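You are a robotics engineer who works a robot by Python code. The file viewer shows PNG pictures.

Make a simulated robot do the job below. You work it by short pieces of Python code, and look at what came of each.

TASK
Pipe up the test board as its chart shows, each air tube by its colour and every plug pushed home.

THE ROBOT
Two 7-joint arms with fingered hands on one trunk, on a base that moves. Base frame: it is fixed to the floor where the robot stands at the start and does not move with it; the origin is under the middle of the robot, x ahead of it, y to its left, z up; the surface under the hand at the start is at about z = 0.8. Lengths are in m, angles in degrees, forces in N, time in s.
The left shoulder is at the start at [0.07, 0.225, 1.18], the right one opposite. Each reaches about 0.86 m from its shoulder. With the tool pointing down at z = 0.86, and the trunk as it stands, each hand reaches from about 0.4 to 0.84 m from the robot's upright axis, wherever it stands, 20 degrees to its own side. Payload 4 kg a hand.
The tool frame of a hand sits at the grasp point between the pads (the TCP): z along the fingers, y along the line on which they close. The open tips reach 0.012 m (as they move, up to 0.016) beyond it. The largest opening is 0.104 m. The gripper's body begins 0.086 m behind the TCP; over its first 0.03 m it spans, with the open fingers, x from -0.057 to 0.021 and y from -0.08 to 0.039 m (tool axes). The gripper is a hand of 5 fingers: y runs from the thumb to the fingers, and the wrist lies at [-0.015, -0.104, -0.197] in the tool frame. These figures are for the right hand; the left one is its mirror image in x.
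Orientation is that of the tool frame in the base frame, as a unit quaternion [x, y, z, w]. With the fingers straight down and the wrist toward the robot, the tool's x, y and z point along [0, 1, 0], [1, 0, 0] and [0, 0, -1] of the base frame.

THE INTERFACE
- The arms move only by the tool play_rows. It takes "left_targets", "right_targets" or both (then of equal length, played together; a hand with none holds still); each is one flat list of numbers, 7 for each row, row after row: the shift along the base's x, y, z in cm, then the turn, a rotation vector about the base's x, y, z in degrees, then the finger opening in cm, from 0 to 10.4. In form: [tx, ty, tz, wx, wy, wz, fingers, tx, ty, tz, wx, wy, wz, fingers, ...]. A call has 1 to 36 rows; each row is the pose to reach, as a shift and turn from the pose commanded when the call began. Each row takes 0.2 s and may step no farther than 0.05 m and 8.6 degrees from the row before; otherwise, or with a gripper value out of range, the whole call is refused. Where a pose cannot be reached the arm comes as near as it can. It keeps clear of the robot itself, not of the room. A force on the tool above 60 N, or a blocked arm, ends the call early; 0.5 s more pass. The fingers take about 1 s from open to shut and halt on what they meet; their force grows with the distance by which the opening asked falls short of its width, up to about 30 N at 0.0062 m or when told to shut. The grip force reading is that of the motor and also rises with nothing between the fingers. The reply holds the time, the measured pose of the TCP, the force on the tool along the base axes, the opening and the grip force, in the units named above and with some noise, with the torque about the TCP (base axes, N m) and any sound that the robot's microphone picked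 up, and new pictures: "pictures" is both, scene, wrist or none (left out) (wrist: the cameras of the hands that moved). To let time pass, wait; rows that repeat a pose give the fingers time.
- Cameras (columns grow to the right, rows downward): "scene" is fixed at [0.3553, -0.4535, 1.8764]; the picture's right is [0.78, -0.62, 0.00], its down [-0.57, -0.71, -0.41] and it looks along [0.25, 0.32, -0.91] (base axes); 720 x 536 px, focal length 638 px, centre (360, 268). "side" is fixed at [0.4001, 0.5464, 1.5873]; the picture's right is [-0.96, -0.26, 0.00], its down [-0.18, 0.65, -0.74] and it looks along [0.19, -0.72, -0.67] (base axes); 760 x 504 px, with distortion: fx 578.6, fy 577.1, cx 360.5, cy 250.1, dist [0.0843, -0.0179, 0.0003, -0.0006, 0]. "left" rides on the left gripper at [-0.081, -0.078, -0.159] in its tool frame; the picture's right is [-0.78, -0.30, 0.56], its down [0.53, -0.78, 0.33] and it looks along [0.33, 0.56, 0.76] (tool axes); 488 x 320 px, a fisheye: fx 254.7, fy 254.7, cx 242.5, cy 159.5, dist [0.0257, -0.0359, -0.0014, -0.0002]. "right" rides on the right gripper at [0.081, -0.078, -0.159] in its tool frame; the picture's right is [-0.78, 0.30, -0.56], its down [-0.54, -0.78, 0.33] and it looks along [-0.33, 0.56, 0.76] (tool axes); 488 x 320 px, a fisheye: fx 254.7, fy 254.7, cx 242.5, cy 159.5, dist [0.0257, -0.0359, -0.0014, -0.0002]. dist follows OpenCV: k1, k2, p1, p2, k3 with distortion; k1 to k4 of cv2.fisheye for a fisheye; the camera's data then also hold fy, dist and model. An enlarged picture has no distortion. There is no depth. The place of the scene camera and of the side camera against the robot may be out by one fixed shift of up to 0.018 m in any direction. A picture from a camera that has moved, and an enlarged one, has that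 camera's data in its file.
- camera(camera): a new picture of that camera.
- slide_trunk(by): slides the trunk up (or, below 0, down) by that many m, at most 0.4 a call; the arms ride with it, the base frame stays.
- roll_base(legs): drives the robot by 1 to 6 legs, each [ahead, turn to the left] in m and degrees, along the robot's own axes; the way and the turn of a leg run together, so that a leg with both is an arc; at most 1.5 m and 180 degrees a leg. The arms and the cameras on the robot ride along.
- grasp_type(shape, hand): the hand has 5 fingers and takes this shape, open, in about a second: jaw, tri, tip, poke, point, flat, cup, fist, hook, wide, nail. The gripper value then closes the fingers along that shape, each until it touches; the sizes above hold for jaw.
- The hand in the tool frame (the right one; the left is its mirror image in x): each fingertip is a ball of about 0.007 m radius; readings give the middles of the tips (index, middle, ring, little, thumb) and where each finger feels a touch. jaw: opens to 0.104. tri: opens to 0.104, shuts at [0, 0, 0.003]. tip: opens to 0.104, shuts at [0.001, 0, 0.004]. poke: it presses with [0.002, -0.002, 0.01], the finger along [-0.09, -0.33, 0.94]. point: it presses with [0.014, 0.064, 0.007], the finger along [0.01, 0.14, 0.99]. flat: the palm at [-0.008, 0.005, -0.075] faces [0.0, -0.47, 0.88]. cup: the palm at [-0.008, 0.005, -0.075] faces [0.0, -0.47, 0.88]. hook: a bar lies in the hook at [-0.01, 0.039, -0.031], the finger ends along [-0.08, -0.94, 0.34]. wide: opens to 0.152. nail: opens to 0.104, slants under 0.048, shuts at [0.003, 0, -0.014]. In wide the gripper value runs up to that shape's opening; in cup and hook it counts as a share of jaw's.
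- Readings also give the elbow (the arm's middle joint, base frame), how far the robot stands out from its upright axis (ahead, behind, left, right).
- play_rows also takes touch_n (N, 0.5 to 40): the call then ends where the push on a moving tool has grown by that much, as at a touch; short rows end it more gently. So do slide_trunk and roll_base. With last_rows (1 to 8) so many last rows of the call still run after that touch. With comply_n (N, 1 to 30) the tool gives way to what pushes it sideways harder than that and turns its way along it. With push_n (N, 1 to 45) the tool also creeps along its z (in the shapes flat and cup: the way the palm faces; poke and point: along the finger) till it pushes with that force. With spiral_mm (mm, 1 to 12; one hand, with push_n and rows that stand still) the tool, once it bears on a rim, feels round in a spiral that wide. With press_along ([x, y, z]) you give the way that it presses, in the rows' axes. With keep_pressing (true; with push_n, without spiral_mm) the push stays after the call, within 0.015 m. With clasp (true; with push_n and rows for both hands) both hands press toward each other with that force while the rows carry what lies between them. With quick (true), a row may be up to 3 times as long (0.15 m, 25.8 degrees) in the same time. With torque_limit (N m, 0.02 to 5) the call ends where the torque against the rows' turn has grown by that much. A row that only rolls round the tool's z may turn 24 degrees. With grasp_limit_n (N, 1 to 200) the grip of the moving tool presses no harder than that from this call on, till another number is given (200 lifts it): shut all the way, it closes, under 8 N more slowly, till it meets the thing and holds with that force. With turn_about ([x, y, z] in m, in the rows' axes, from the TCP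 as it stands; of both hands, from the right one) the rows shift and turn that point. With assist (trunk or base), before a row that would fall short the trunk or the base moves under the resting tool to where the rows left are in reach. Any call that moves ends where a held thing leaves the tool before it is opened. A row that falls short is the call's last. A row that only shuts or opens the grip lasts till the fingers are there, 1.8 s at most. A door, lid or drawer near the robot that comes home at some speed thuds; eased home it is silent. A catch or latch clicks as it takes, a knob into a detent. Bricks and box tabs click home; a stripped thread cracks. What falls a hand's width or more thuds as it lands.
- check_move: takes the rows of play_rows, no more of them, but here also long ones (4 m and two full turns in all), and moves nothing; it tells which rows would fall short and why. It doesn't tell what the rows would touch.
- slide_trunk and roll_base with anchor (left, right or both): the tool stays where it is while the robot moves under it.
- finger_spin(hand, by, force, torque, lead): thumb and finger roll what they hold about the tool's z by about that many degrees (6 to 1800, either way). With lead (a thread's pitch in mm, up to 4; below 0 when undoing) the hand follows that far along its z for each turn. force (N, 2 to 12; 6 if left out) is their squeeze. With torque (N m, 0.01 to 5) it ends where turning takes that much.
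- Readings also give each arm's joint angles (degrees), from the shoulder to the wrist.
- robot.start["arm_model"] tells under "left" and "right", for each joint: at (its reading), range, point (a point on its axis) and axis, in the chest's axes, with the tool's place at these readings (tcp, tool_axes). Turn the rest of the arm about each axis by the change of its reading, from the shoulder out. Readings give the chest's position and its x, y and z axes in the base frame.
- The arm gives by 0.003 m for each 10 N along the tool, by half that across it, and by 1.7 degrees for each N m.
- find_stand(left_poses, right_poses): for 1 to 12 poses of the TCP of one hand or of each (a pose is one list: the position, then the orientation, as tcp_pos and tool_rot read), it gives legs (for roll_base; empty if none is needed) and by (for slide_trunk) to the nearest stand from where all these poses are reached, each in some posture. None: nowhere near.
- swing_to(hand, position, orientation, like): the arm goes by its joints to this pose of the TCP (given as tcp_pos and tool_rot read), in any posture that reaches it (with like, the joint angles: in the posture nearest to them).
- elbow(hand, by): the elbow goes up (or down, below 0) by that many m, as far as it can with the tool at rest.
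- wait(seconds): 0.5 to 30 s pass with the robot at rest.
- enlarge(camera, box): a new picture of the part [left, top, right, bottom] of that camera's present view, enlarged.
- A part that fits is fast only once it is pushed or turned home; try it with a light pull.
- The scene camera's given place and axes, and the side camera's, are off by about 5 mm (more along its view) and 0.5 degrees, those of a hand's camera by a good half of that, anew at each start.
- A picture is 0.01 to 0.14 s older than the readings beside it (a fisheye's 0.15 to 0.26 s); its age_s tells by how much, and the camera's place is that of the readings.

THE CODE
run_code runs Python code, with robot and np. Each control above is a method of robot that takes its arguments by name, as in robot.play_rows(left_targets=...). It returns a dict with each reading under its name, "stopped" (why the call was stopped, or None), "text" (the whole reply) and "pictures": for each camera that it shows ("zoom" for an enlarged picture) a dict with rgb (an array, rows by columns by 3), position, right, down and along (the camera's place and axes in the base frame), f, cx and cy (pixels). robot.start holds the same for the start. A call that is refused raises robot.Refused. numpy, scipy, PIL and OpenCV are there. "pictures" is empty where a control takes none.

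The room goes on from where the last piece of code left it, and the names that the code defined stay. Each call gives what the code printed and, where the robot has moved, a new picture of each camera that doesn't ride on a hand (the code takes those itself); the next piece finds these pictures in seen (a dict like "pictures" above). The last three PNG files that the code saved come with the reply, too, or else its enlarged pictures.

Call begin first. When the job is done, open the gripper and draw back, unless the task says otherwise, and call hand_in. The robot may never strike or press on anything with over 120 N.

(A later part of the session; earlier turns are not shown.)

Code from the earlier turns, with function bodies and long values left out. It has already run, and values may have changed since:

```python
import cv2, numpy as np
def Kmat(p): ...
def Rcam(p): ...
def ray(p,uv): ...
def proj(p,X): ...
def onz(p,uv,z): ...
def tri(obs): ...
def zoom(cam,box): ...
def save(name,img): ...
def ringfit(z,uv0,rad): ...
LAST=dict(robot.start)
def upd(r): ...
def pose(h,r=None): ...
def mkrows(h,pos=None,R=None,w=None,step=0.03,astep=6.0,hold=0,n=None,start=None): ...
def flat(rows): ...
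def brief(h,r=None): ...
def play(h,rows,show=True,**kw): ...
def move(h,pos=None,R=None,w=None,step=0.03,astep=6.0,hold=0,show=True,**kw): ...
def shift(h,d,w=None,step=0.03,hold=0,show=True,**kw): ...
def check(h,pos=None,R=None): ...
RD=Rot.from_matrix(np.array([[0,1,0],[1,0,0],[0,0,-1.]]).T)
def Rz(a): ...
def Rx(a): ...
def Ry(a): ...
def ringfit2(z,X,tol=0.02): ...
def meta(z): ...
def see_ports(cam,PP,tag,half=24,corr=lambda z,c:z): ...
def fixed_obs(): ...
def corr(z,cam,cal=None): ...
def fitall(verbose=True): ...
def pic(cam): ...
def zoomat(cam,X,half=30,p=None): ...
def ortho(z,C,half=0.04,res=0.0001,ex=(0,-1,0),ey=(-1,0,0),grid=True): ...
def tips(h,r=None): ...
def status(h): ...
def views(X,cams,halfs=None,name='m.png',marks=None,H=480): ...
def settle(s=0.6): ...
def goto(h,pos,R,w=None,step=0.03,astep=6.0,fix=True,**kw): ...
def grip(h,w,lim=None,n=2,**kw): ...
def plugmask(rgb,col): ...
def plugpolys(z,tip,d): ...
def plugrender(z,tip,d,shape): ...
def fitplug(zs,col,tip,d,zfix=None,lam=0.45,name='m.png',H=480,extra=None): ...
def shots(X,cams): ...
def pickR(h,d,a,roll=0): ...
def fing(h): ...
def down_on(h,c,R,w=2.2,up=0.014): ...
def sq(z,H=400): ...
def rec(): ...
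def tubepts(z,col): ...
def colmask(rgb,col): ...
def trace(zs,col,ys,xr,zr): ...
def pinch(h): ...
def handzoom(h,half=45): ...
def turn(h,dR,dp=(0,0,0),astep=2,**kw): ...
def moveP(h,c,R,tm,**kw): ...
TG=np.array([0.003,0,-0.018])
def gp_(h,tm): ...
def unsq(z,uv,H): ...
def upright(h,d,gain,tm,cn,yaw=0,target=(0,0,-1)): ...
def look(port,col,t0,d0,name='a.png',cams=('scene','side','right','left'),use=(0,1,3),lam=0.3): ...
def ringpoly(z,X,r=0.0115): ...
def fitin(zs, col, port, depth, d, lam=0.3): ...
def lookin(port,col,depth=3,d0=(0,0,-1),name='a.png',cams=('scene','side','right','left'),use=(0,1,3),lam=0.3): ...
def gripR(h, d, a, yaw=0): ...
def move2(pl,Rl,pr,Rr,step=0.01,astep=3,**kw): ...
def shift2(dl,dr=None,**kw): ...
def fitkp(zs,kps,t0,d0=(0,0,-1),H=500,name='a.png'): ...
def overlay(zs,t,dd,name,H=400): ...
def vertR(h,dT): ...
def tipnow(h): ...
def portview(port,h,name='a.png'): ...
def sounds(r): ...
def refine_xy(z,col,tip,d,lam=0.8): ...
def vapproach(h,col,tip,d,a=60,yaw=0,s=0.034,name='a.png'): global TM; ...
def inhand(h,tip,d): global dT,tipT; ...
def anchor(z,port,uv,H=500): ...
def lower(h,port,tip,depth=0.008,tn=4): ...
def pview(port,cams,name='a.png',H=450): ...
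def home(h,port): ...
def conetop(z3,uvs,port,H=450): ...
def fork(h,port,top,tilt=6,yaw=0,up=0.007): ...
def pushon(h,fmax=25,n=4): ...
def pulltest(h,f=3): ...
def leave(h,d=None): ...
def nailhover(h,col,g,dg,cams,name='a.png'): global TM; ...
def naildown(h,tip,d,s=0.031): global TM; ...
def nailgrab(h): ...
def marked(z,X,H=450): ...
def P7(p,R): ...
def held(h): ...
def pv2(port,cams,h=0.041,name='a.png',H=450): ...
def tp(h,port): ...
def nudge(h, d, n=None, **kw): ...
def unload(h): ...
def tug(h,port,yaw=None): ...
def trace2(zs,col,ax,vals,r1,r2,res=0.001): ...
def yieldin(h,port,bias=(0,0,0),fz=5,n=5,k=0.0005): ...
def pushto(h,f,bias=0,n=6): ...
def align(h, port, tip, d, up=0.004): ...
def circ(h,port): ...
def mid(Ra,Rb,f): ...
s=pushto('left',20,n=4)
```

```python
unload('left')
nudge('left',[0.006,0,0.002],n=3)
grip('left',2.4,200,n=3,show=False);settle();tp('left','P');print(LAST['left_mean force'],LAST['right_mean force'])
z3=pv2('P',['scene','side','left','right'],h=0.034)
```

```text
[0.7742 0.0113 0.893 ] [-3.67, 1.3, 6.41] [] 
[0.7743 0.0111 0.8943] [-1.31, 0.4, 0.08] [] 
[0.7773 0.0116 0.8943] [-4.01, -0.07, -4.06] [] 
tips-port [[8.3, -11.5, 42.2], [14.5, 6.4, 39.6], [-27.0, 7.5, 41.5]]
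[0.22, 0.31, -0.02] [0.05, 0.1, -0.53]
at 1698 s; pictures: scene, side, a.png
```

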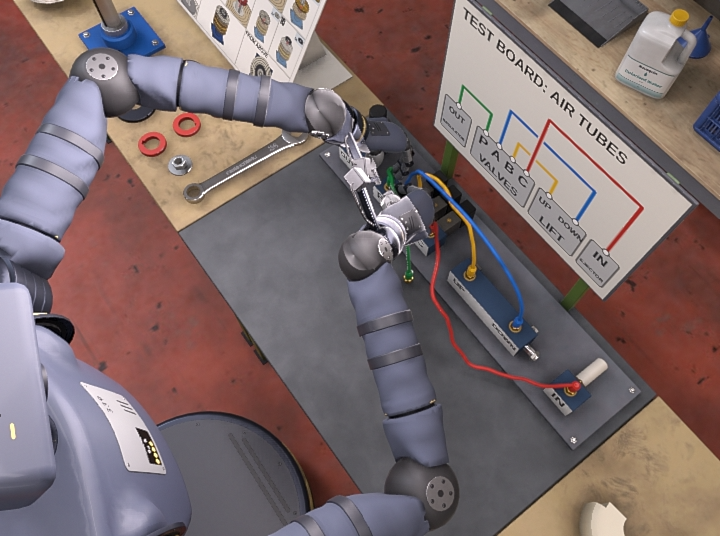

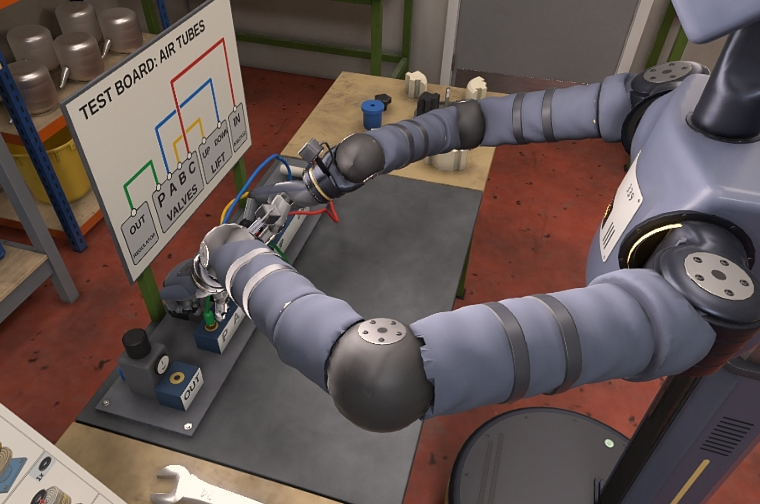

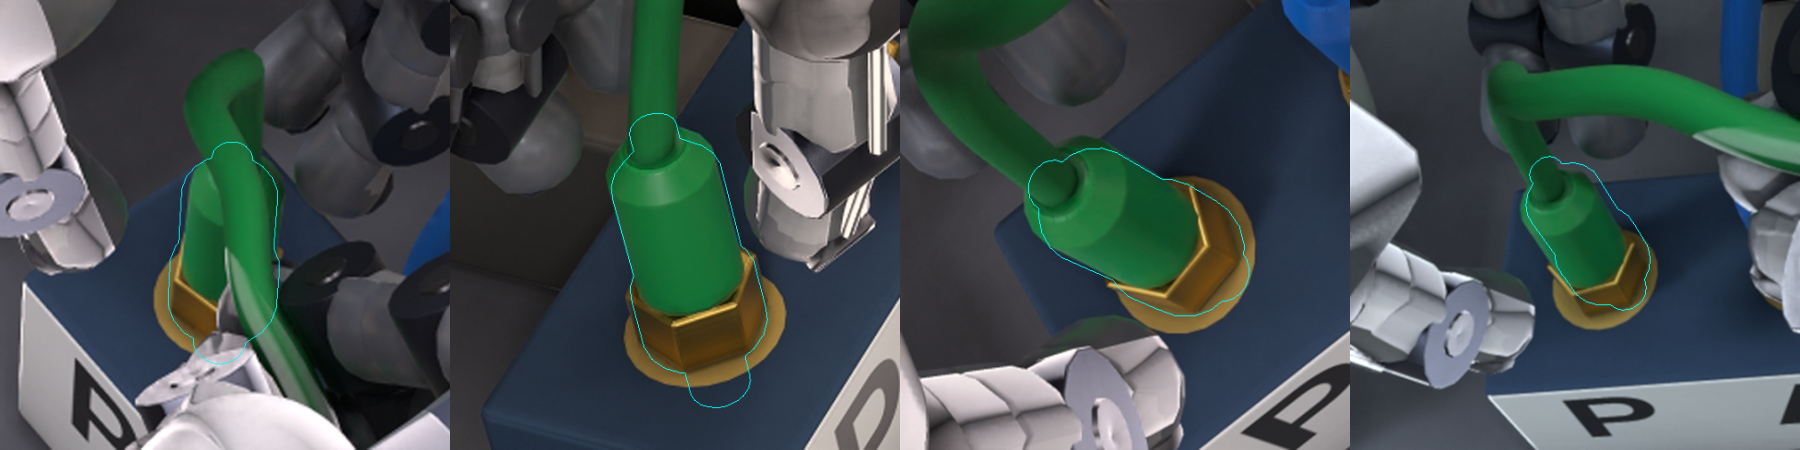

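```python
tug('left','P')
z3=pv2('P',['side','left'],h=0.034)
leave('left')
shift('left',[-0.04,0.04,0.06],step=0.01)
settle();print(gp_('right',TG))
```

```text
left t 1700.6 p [0.7863 0.0093 0.8799] z [-0.026 -0.084 -0.996] y [ 0.97  -0.245 -0.005] F [0.0, -0.7, -0.2] T [-0.04, 0.0, 0.01] w 0.0245 g 0.1 stop None
  w 0.0061 g 10.1 tips [-0.0097, 0.007, 0.0038] [0.009, 0.0052, 0.0042] [-0.0006, -0.0168, 0.0036] touch [[-0.007, 0.0032, 0.0039], [0.005, 0.0019, 0.004], None, None, [-0.0009, -0.0119, 0.0033]]
[-1.63, 0.51, -0.07]
[0.7857 0.0093 0.8811] [-1.49, 1.61, -2.26] [] 
[0.7859 0.0095 0.8816] [-1.8, 0.49, -5.21] [] 
[0.786  0.009  0.8812] [-1.03, 0.95, 0.28] [] 
left t 1712.4 p [0.7565 0.0879 0.9536] z [-0.026 -0.084 -0.996] y [ 0.97  -0.245 -0.005] F [-0.9, 0.0, 0.1] T [0.01, 0.02, 0.01] w 0.02 g 0.1 stop None
[ 0.7242 -0.0699  0.9871]
at 1713 s; pictures: scene, side, a.png
```

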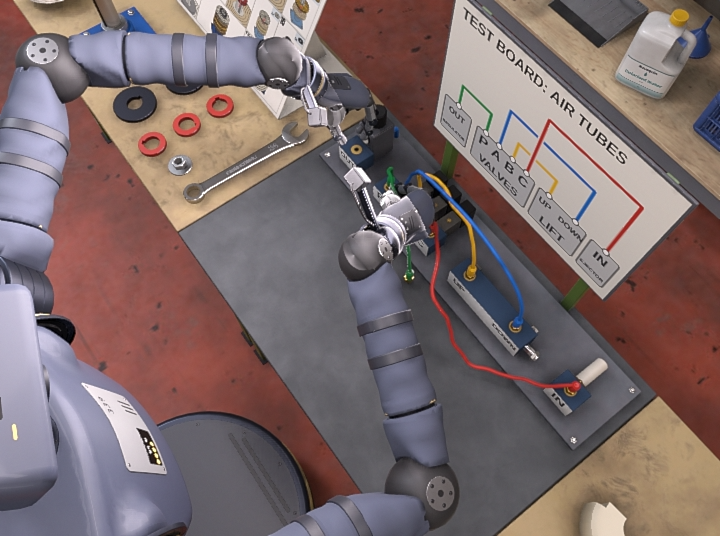

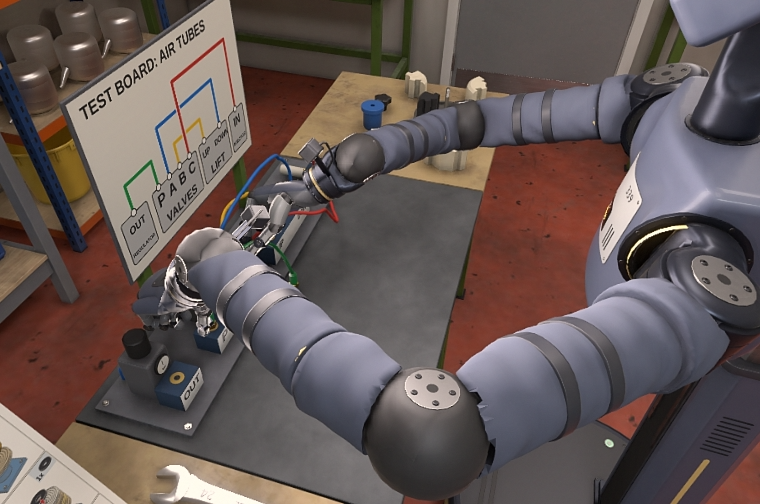

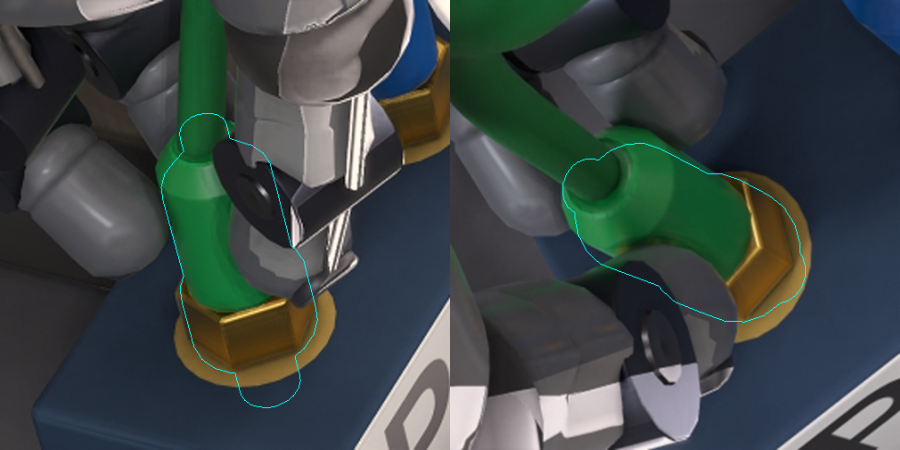

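```python
goto('left',np.array([0.58,0.24,1.02]),Rx(-10)*RD,step=0.02,fix=False)
for yaw in (-30,-50,-70):
  for P_ in ([0.68,0.05,0.99],[0.69,0.10,0.98]):
    R=Rz(yaw)*Rx(20)*RD
    print(yaw,P_,check('right',np.array(P_),R).split('\n')[0][:230])
for yaw in (50,70):
    R=Rz(yaw)*Rx(20)*RD
    print(yaw,check('right',np.array([0.64,0.08,0.90]),R).split('\n')[0][:230])
save('a.png',np.hstack([sq(zoomat('scene',[0.72,-0.03,0.9],90),550),sq(zoomat('side',[0.72,-0.03,0.9],90),550)]))
```

```text
left t 1716.6 p [0.5823 0.2397 1.0194] z [ 0.006 -0.175 -0.985] y [1.    0.002 0.006] F [0.0, 0.3, 0.8] T [-0.03, 0.0, -0.02] w 0.02 g 0.1 stop None
-30 [0.68, 0.05, 0.99] every row is in reach
-30 [0.69, 0.1, 0.98] right hand would fall short: row 4 (row 4: the arm would meet the robot's body; short by 0.033 m and 5.0 degrees; no clear posture reaches the last pose from here; it does with the tool turned by [28.0, 7.0, 7.0] degrees about the
-50 [0.68, 0.05, 0.99] right hand would fall short: row 5 (row 5: the arm can't take that pose from this posture; short by 0.023 m and 7.0 degrees; no clear posture reaches the last pose from here; it does with the tool turned by [14.0, -2.0, 4.0] degre
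-50 [0.69, 0.1, 0.98] right hand would fall short: row 4, 5 (row 4: joint 2 at its end (1 is at the shoulder); short by 0.02 m and 5.0 degrees; no clear posture reaches the last pose from here; it does with the tool turned by [29.0, -3.0, 7.0] degrees 
-70 [0.68, 0.05, 0.99] right hand would fall short: row 5, 6, 7 (row 5: the arm would meet the robot's body; short by 0.004 m and 2.0 degrees; no clear posture reaches the last pose from here; it does with the tool turned by [26.0, -13.0, 7.0] degrees a
-70 [0.69, 0.1, 0.98] right hand would fall short: row 5, 6, 7 (row 5: the arm can't take that pose from this posture; short by 0.024 m and 8.0 degrees; no clear posture reaches the last pose from here; with assist the robot looks for a place from whic
50 every row is in reach
70 right hand would fall short: row 12 (row 12: the arm would meet the robot's body; short by 0.004 m and 2.0 degrees; no clear posture reaches the last pose from here; it does with the base 0.1 m ahead and 0.0 to the left; it does w
at 1717 s; pictures: scene, side, a.png
```

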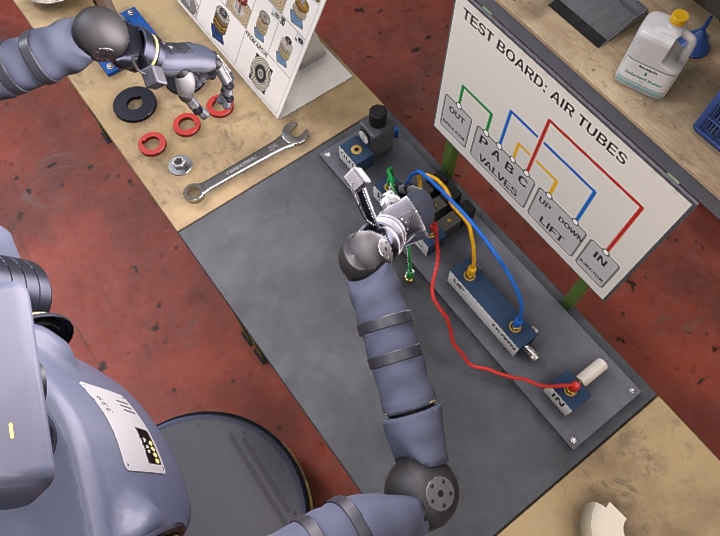

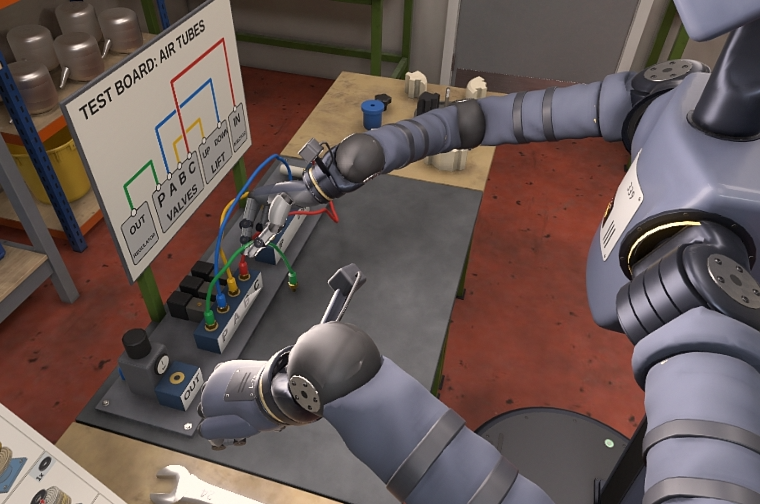

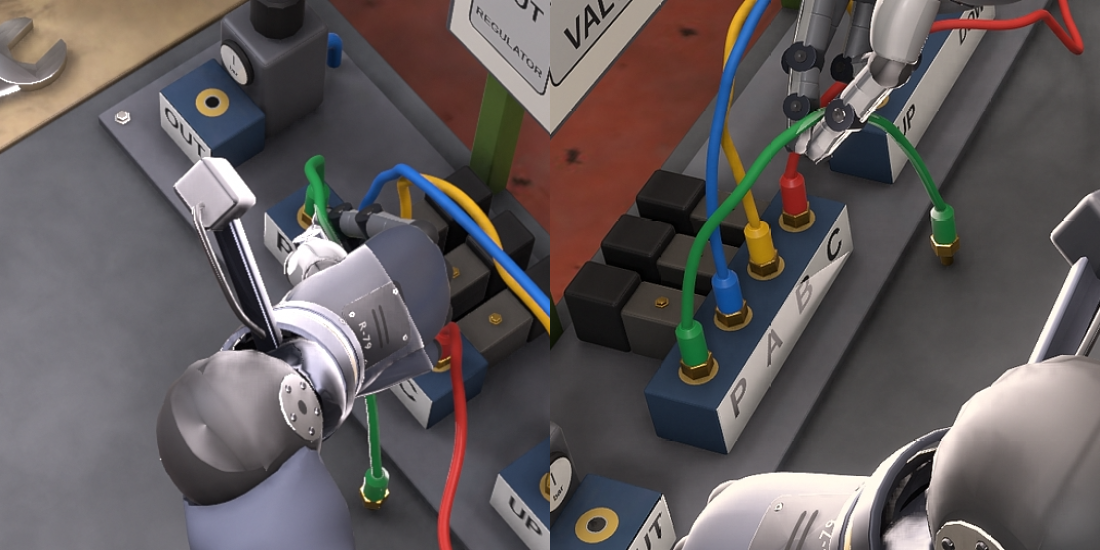

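```python
r=upd(robot.roll_base(legs=[[0,20]],anchor='both'));print(r['stopped']);settle()
status('left');status('right');print({k:v for k,v in LAST.items() if 'base' in k})
for yaw in (-10,-30,-45):
  for P_ in ([0.68,0.05,0.99],[0.69,0.10,0.98],[0.70,0.12,0.97]):
    R=Rz(yaw)*Rx(25)*RD
    print(yaw,P_,check('right',np.array(P_),R).split('\n')[0][:130])
```

```text
None
left t 1720.9 p [0.5844 0.2387 1.0191] z [ 0.006 -0.172 -0.985] y [ 1.    -0.001  0.006] F [0.9, 0.0, -0.3] T [0.02, 0.02, -0.02] w 0.02 g 0.0 stop None
 joints [112.1, 58.1, -106.1, 100.1, 93.2, -53.2, 30.2] elbow [0.188, 0.3959, 1.204] chest [0.0873, -0.1499, 1.1359]
 index [0.6042 0.2287 1.0155] thumb [0.564  0.2388 1.0158] tool [-0.0092, 0.0198, 0.0054] [0.0006, -0.0204, 0.0031]
  left_touch [[-0.0065, 0.003, 0.0037], [0.006, 0.0022, 0.0048], None, None, [0.0003, -0.0115, 0.0025]]
right t 1720.9 p [ 0.7288 -0.0606  0.9722] z [ 0.241  0.665 -0.706] y [ 0.939 -0.345 -0.005] F [0.0, 0.8, -0.9] T [0.01, 0.01, -0.02] w 0.0 g 7.4 stop None
 joints [62.6, 37.8, -61.7, 109.1, 26.9, -74.2, 115.6] elbow [0.5077, -0.4597, 1.0186] chest [0.0873, -0.1499, 1.1359]
 index [ 0.7344 -0.0527  0.9759] thumb [ 0.7263 -0.057   0.9707] tool [0.0092, 0.0025, 0.004] [0.0007, -0.0036, 0.0028]
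  right_touch [[0.0079, 0.0066, 0.0042], [-0.0056, 0.0048, 0.0068], None, None, [0.0024, -0.007, 0.0035]]
{}
-10 [0.68, 0.05, 0.99] every row is in reach
-10 [0.69, 0.1, 0.98] every row is in reach
-10 [0.7, 0.12, 0.97] every row is in reach
-30 [0.68, 0.05, 0.99] every row is in reach
-30 [0.69, 0.1, 0.98] every row is in reach
-30 [0.7, 0.12, 0.97] every row is in reach
-45 [0.68, 0.05, 0.99] every row is in reach
-45 [0.69, 0.1, 0.98] every row is in reach
-45 [0.7, 0.12, 0.97] every row is in reach
at 1721 s; pictures: scene, side
```

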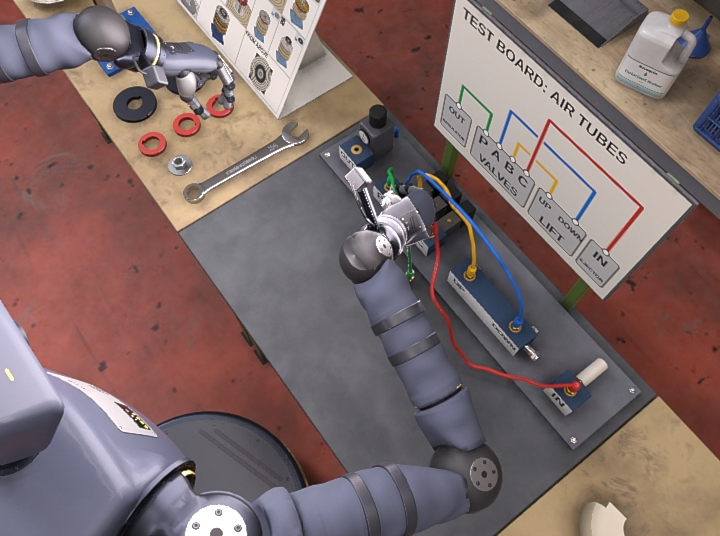

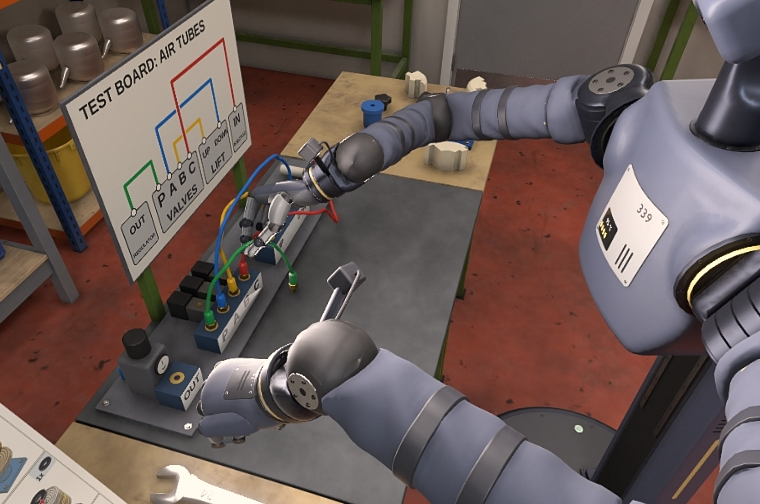

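```python
goto('left',np.array([0.50,0.32,1.04]),Rx(-20)*RD,step=0.02,fix=False)
R=Rz(-45)*Rx(35)*RD
goto('right',np.array([0.69,0.0,0.985])-R.apply(TG),R,step=0.005,astep=1.5,fix=False,touch_n=3)
R=Rz(-65)*Rx(25)*RD;p=np.array([0.70,0.07,0.975])-R.apply(TG)
t=check('right',p,R).split('\n')[0];print(t[:200])
if t.startswith('every'): goto('right',p,R,step=0.004,astep=1.5,fix=False,touch_n=3)
settle(1)
save('a.png',np.hstack([sq(zoomat('scene',[0.72,0.03,0.9],90),550),sq(zoomat('side',[0.72,0.03,0.9],100),550)]))
```

```text
left t 1723.2 p [0.4993 0.3193 1.0425] z [-0.002 -0.341 -0.94 ] y [ 1.    -0.004 -0.001] F [-0.3, -0.7, 0.3] T [0.01, 0.01, 0.01] w 0.02 g 0.0 stop None
right t 1727.9 p [0.6947 0.0053 0.9687] z [ 0.408  0.402 -0.82 ] y [ 0.706 -0.708  0.004] F [-0.4, -0.2, -1.8] T [-0.01, 0.01, -0.01] w 0.0 g 7.0 stop None
every row is in reach
right t 1732.5 p [0.7044 0.0711 0.9578] z [ 0.386  0.186 -0.903] y [ 0.425 -0.905 -0.004] F [0.3, 0.5, -0.3] T [0.02, -0.02, -0.02] w 0.0 g 6.9 stop None
at 1734 s; pictures: scene, side, a.png
```

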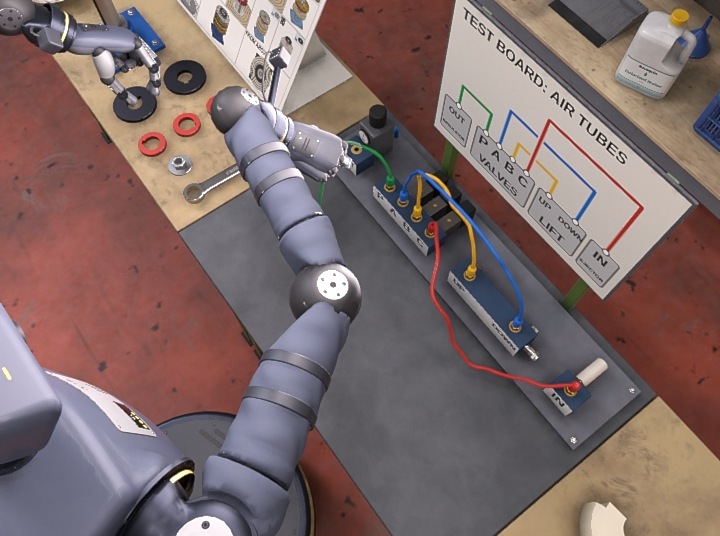

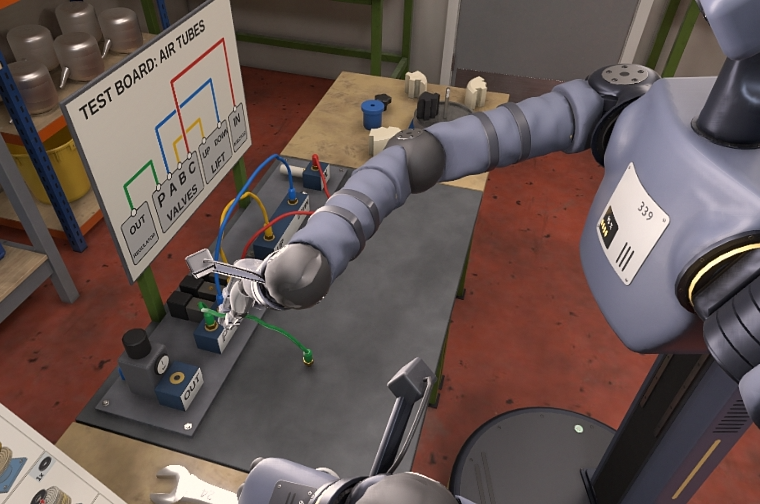

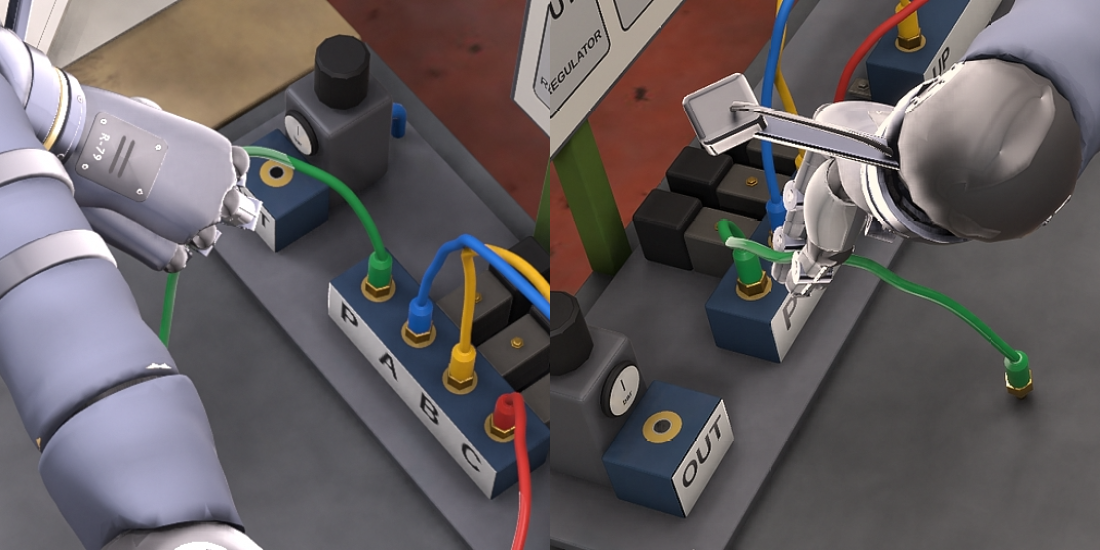

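```python
z3=pv2('P',['scene','side'],h=0.034,name='b.png')
p,R=pose('right')
goto('right',p+[-0.012,0.005,-0.045],R,step=0.004,fix=False,touch_n=3)
settle(1)
save('a.png',np.hstack([sq(zoomat('scene',[0.68,0.03,0.87],90),550),sq(zoomat('side',[0.68,0.03,0.87],100),550)]))
```

```text
right t 1737.0 p [0.6935 0.0777 0.9113] z [ 0.377  0.184 -0.908] y [ 0.425 -0.905 -0.007] F [-0.1, -0.8, 0.7] T [0.0, 0.02, -0.02] w 0.0 g 7.0 stop None
at 1738 s; pictures: scene, side, b.png, a.png
```

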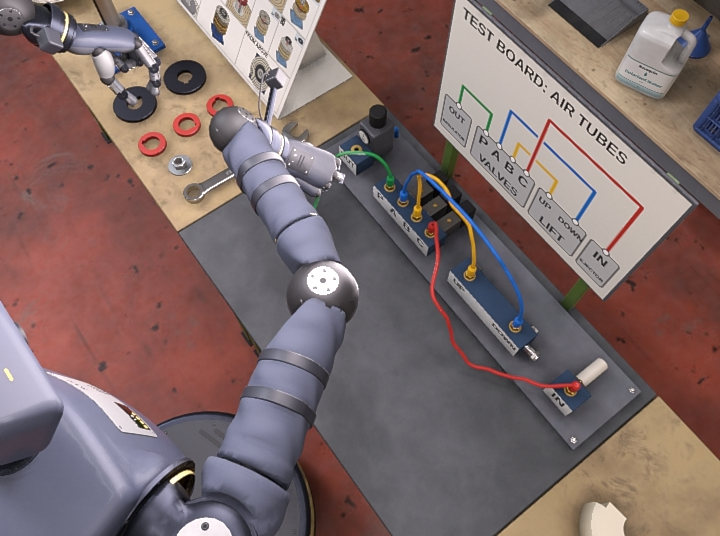

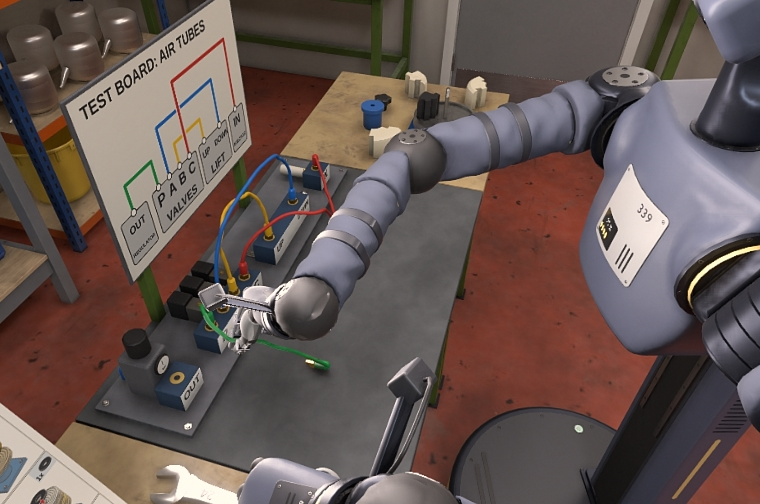

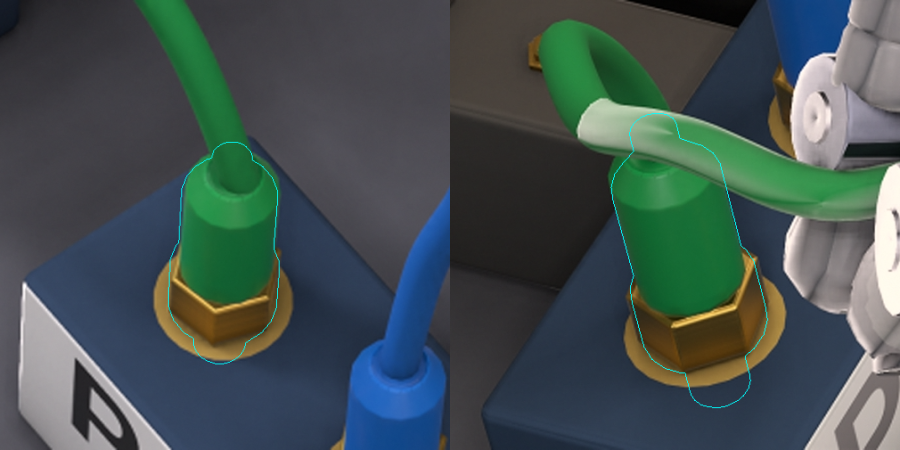

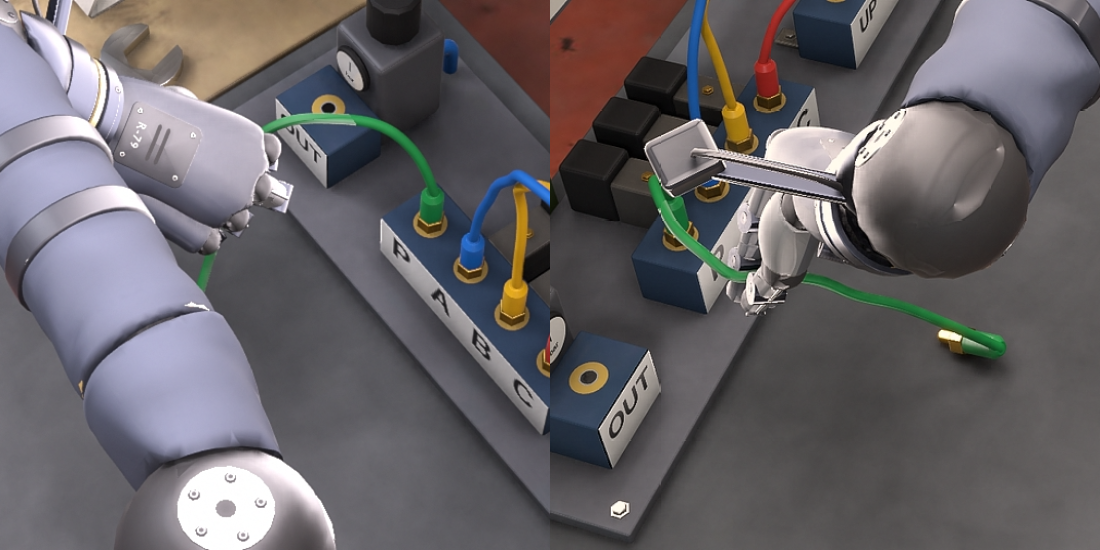

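```python
grip('right',3.0,200,n=4,show=False);settle(1)
p,R=pose('right')
shift('right',-R.apply([0,0,0.07]),step=0.008,show=False)
goto('right',np.array([0.62,-0.08,1.03]),Rz(0)*Rx(25)*RD,step=0.015,astep=4,fix=False)
settle(2)
X=np.array([0.68,0.03,0.87])
zs=[zoomat('scene',X,90),zoomat('side',X,110),zoomat('right',X,110)]
save('a.png',np.hstack([sq(z,550) for z in zs]))
```

```text
right t 1747.4 p [ 0.6197 -0.079   1.0296] z [ 0.007  0.426 -0.905] y [ 1.    -0.003  0.007] F [0.0, 0.2, -0.6] T [0.01, 0.05, 0.01] w 0.0301 g 0.1 stop None
at 1749 s; pictures: scene, side, a.png
```

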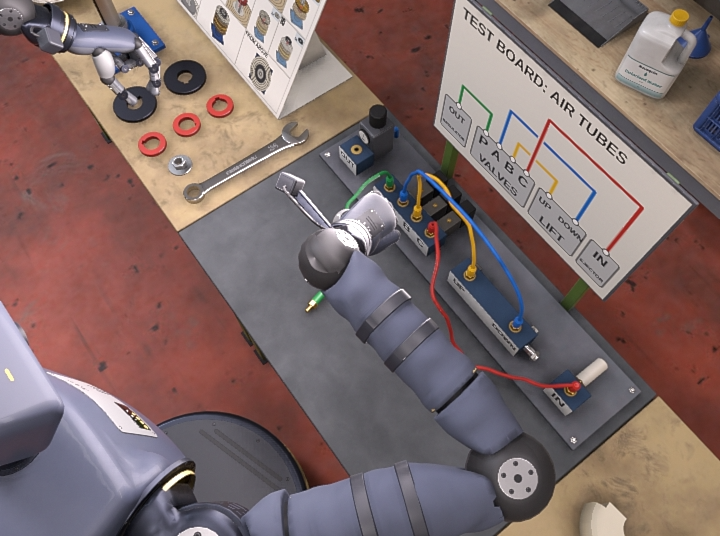

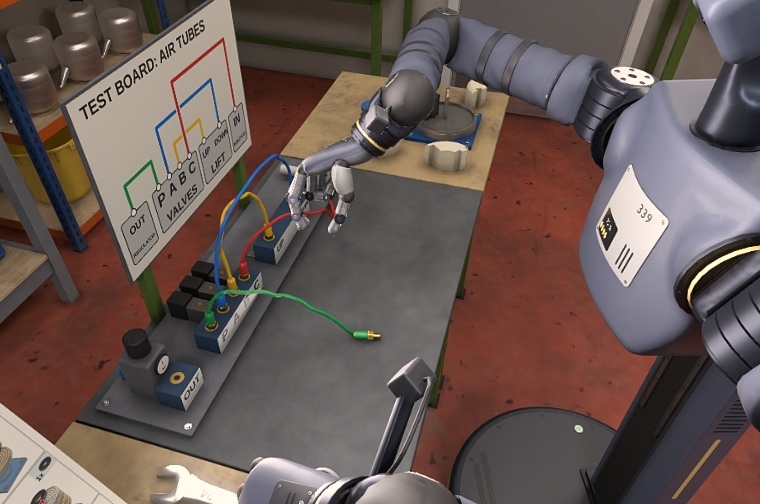

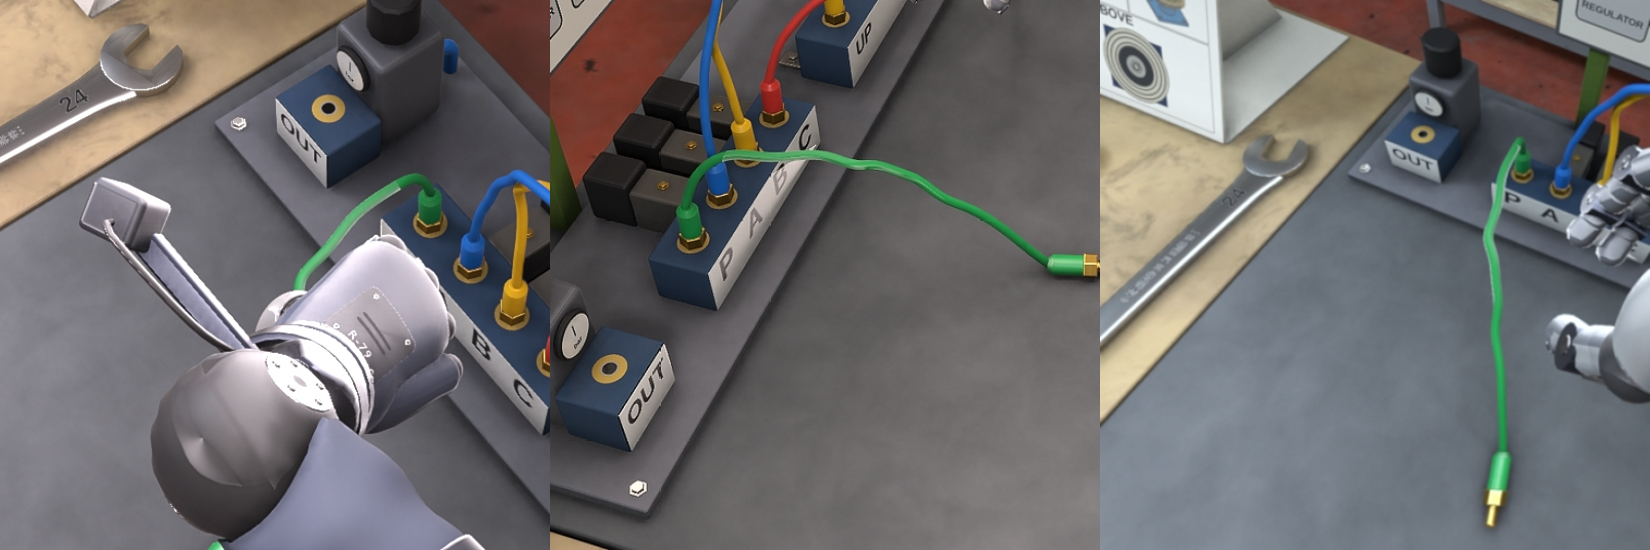

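```python
Rr=Rz(95)*Rx(5)*RD
print(check('right',np.array([0.655,-0.015,1.0]),Rr).split('\n')[0][:200])
goto('right',np.array([0.655,-0.02,1.0]),Rr,w=3.5,step=0.015,astep=5,fix=False)
X=np.array([0.64,-0.015,0.88])
zs=[zoomat('scene',X,90),zoomat('side',X,110),zoomat('right',X,130),zoomat('left',X,70)]
T=trace2(zs,'green',0,np.arange(0.52,0.78,0.02),(-0.08,0.05),(0.80,0.96))
s=np.r_[0,np.cumsum(np.linalg.norm(np.diff(T[:,:3],axis=0),axis=1))]
print(np.c_[T,s].round(3))
save('a.png',np.hstack([marked(z,T[:,:3],450) for z in zs]))
```

```text
every row is in reach
right t 1754.3 p [ 0.656  -0.0187  0.9996] z [-0.084 -0.006 -0.996] y [-0.086  0.996  0.002] F [-0.1, 0.0, 0.4] T [-0.02, -0.01, 0.0] w 0.0339 g 0.0 stop None
[[ 0.52   0.011  0.892  2.932  1.     0.   ]
 [ 0.54  -0.065  0.807  6.29   3.     0.116]
 [ 0.56  -0.069  0.8    5.84   4.     0.137]
 [ 0.58  -0.058  0.835 10.375  4.     0.179]
 [ 0.6   -0.048  0.865  9.886  4.     0.217]
 [ 0.62  -0.035  0.89   9.78   4.     0.251]
 [ 0.64  -0.028  0.913  9.565  4.     0.282]
 [ 0.66  -0.015  0.932  7.327  4.     0.313]
 [ 0.68  -0.007  0.94   6.21   3.     0.336]
 [ 0.7   -0.003  0.942  2.725  3.     0.356]
 [ 0.72   0.008  0.946  3.153  2.     0.379]
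 [ 0.74  -0.002  0.934  4.356  2.     0.405]
 [ 0.76  -0.015  0.917  4.802  3.     0.434]]
at 1754 s; pictures: scene, side, a.png
```

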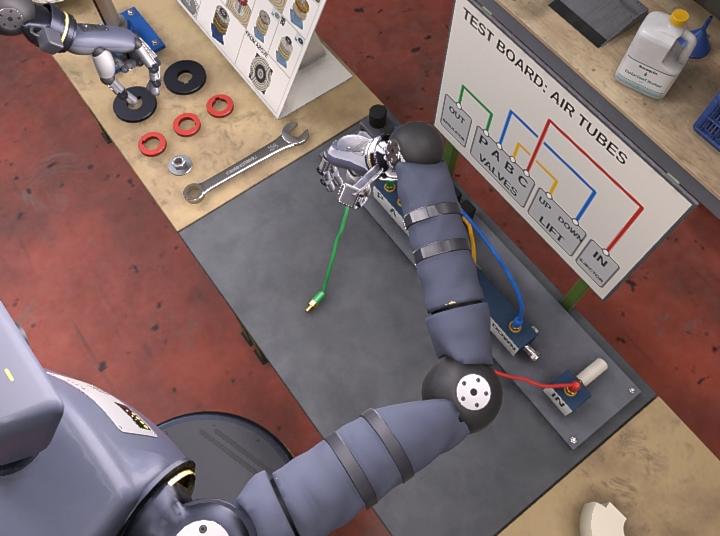

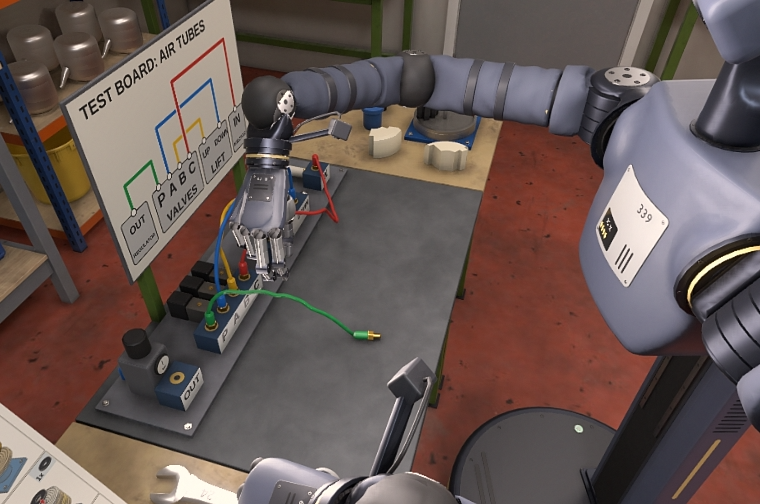

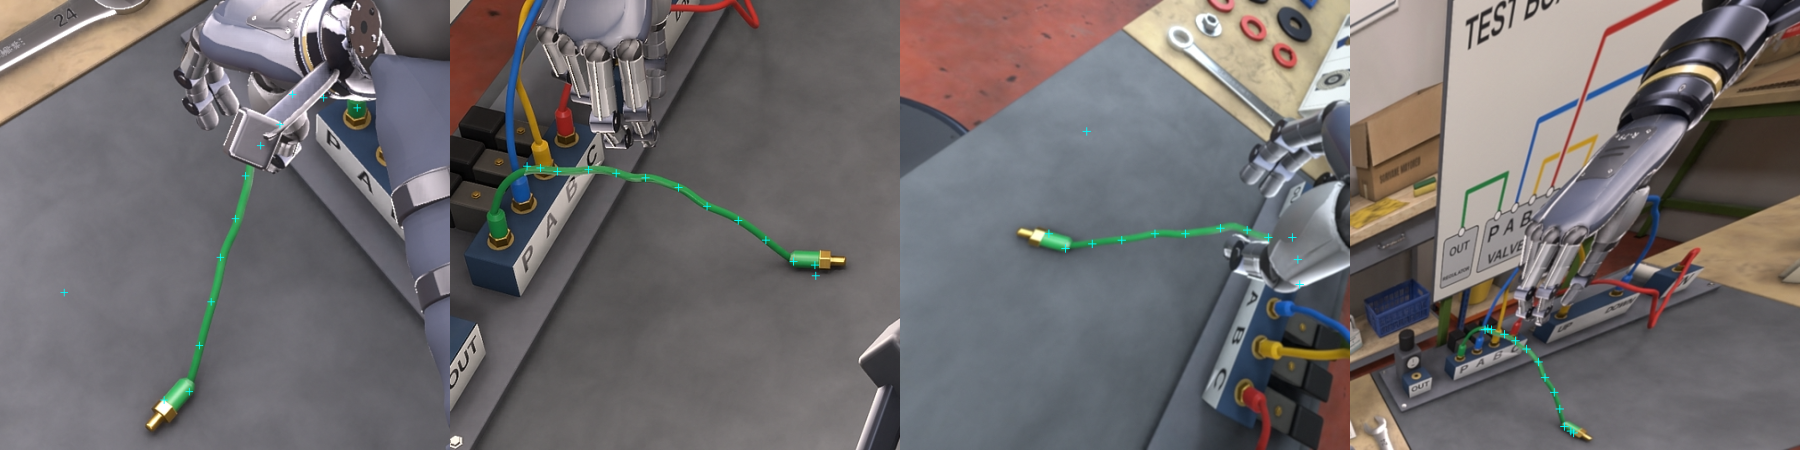

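```python
c=np.array([0.643,-0.026,0.916]);Rr=Rz(105)*Rx(-15)*RD
pr=c-Rr.apply(TG)
t=check('right',pr,Rr).split('\n')[0];print(t[:250])
if t.startswith('every'):
    goto('right',pr-Rr.apply([0,0,0.06]),Rr,step=0.01,astep=3,fix=False)
    goto('right',pr,Rr,step=0.004,touch_n=3)
zs=shots(c,['scene','side','right','left'])
save('a.png',np.hstack([marked(z,gp_('right',TG),450) for z in zs]))
```

```text
every row is in reach
right t 1756.9 p [ 0.6344 -0.0303  0.9586] z [ 0.25   0.063 -0.966] y [-0.256  0.967 -0.004] F [1.0, 1.0, 0.3] T [-0.02, 0.02, 0.02] w 0.0339 g 0.0 stop None
right t 1762.4 p [ 0.6492 -0.0233  0.8999] z [ 0.253  0.069 -0.965] y [-0.256  0.967  0.002] F [-0.2, -0.6, 0.5] T [-0.01, 0.03, 0.02] w 0.0339 g 0.0 stop None
at 1762 s; pictures: scene, side, a.png
```

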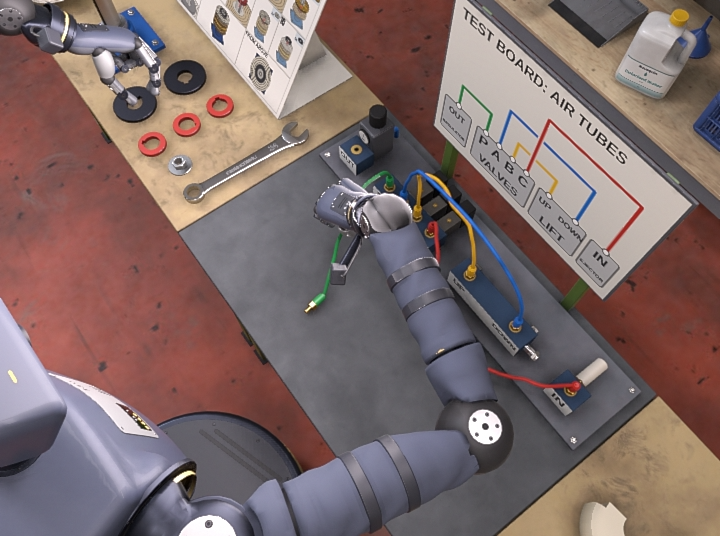

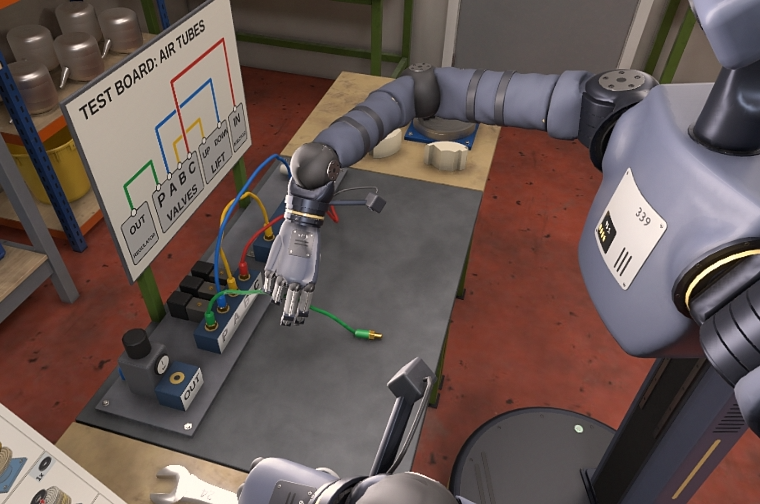

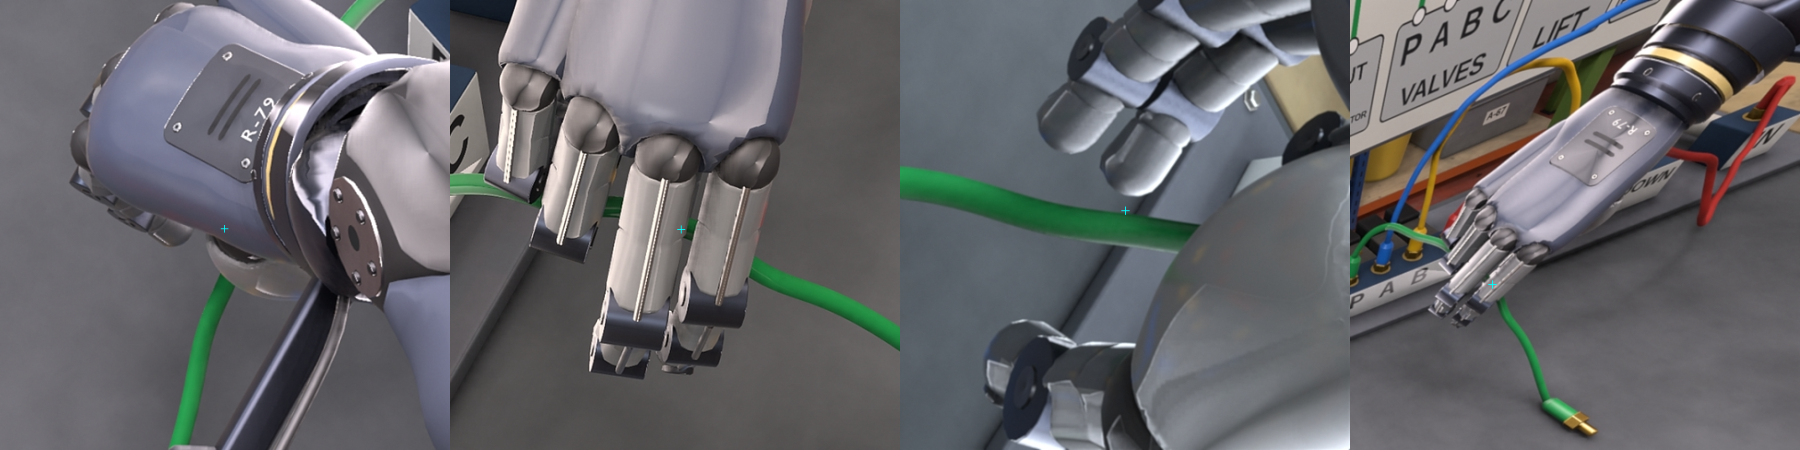

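```python
grip('right',0,7,n=3,show=False);settle();fing('right')
R=Rz(100)*Rx(-5)*RD
goto('right',np.array([0.69,-0.012,0.985])-R.apply(TG),R,step=0.004,astep=1.5,fix=False,touch_n=3)
R=Rz(75)*Rx(5)*RD
goto('right',np.array([0.70,0.035,0.995])-R.apply(TG),R,step=0.004,astep=1.5,fix=False,touch_n=3)
R=Rz(52)*Rx(12)*RD
goto('right',np.array([0.718,0.07,0.998])-R.apply(TG),R,step=0.004,astep=1.5,fix=False,touch_n=3)
settle(3)
X=np.array([0.69,0.08,0.92])
zs=[zoomat('scene',X,90),zoomat('side',X,110),zoomat('right',X,130),zoomat('left',X,70)]
save('a.png',np.hstack([sq(z,450) for z in zs]))
```

```text
w 0.0 g 7.0 tips [0.009, -0.0002, 0.0024] [-0.0088, -0.0005, 0.0035] [0.0002, -0.0065, 0.0024] touch [[0.0079, 0.0066, 0.0042], [-0.0056, 0.0048, 0.0068], None, None, [0.0024, -0.007, 0.0035]]
right t 1770.2 p [ 0.696  -0.0114  0.9672] z [ 0.085  0.014 -0.996] y [-0.177  0.984 -0.002] F [-1.2, 0.1, 0.4] T [0.0, 0.03, -0.04] w 0.0 g 7.0 stop None
right t 1775.1 p [0.7008 0.0332 0.9771] z [-0.085  0.028 -0.996] y [0.264 0.964 0.004] F [1.1, 0.3, 0.2] T [0.0, -0.01, 0.01] w 0.0 g 7.1 stop None
right t 1779.4 p [0.7171 0.0732 0.9807] z [-0.165  0.126 -0.978] y [ 0.613  0.79  -0.002] F [-0.8, 0.3, 0.0] T [0.0, 0.0, -0.03] w 0.0 g 7.0 stop None
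at 1782 s; pictures: scene, side, a.png
```

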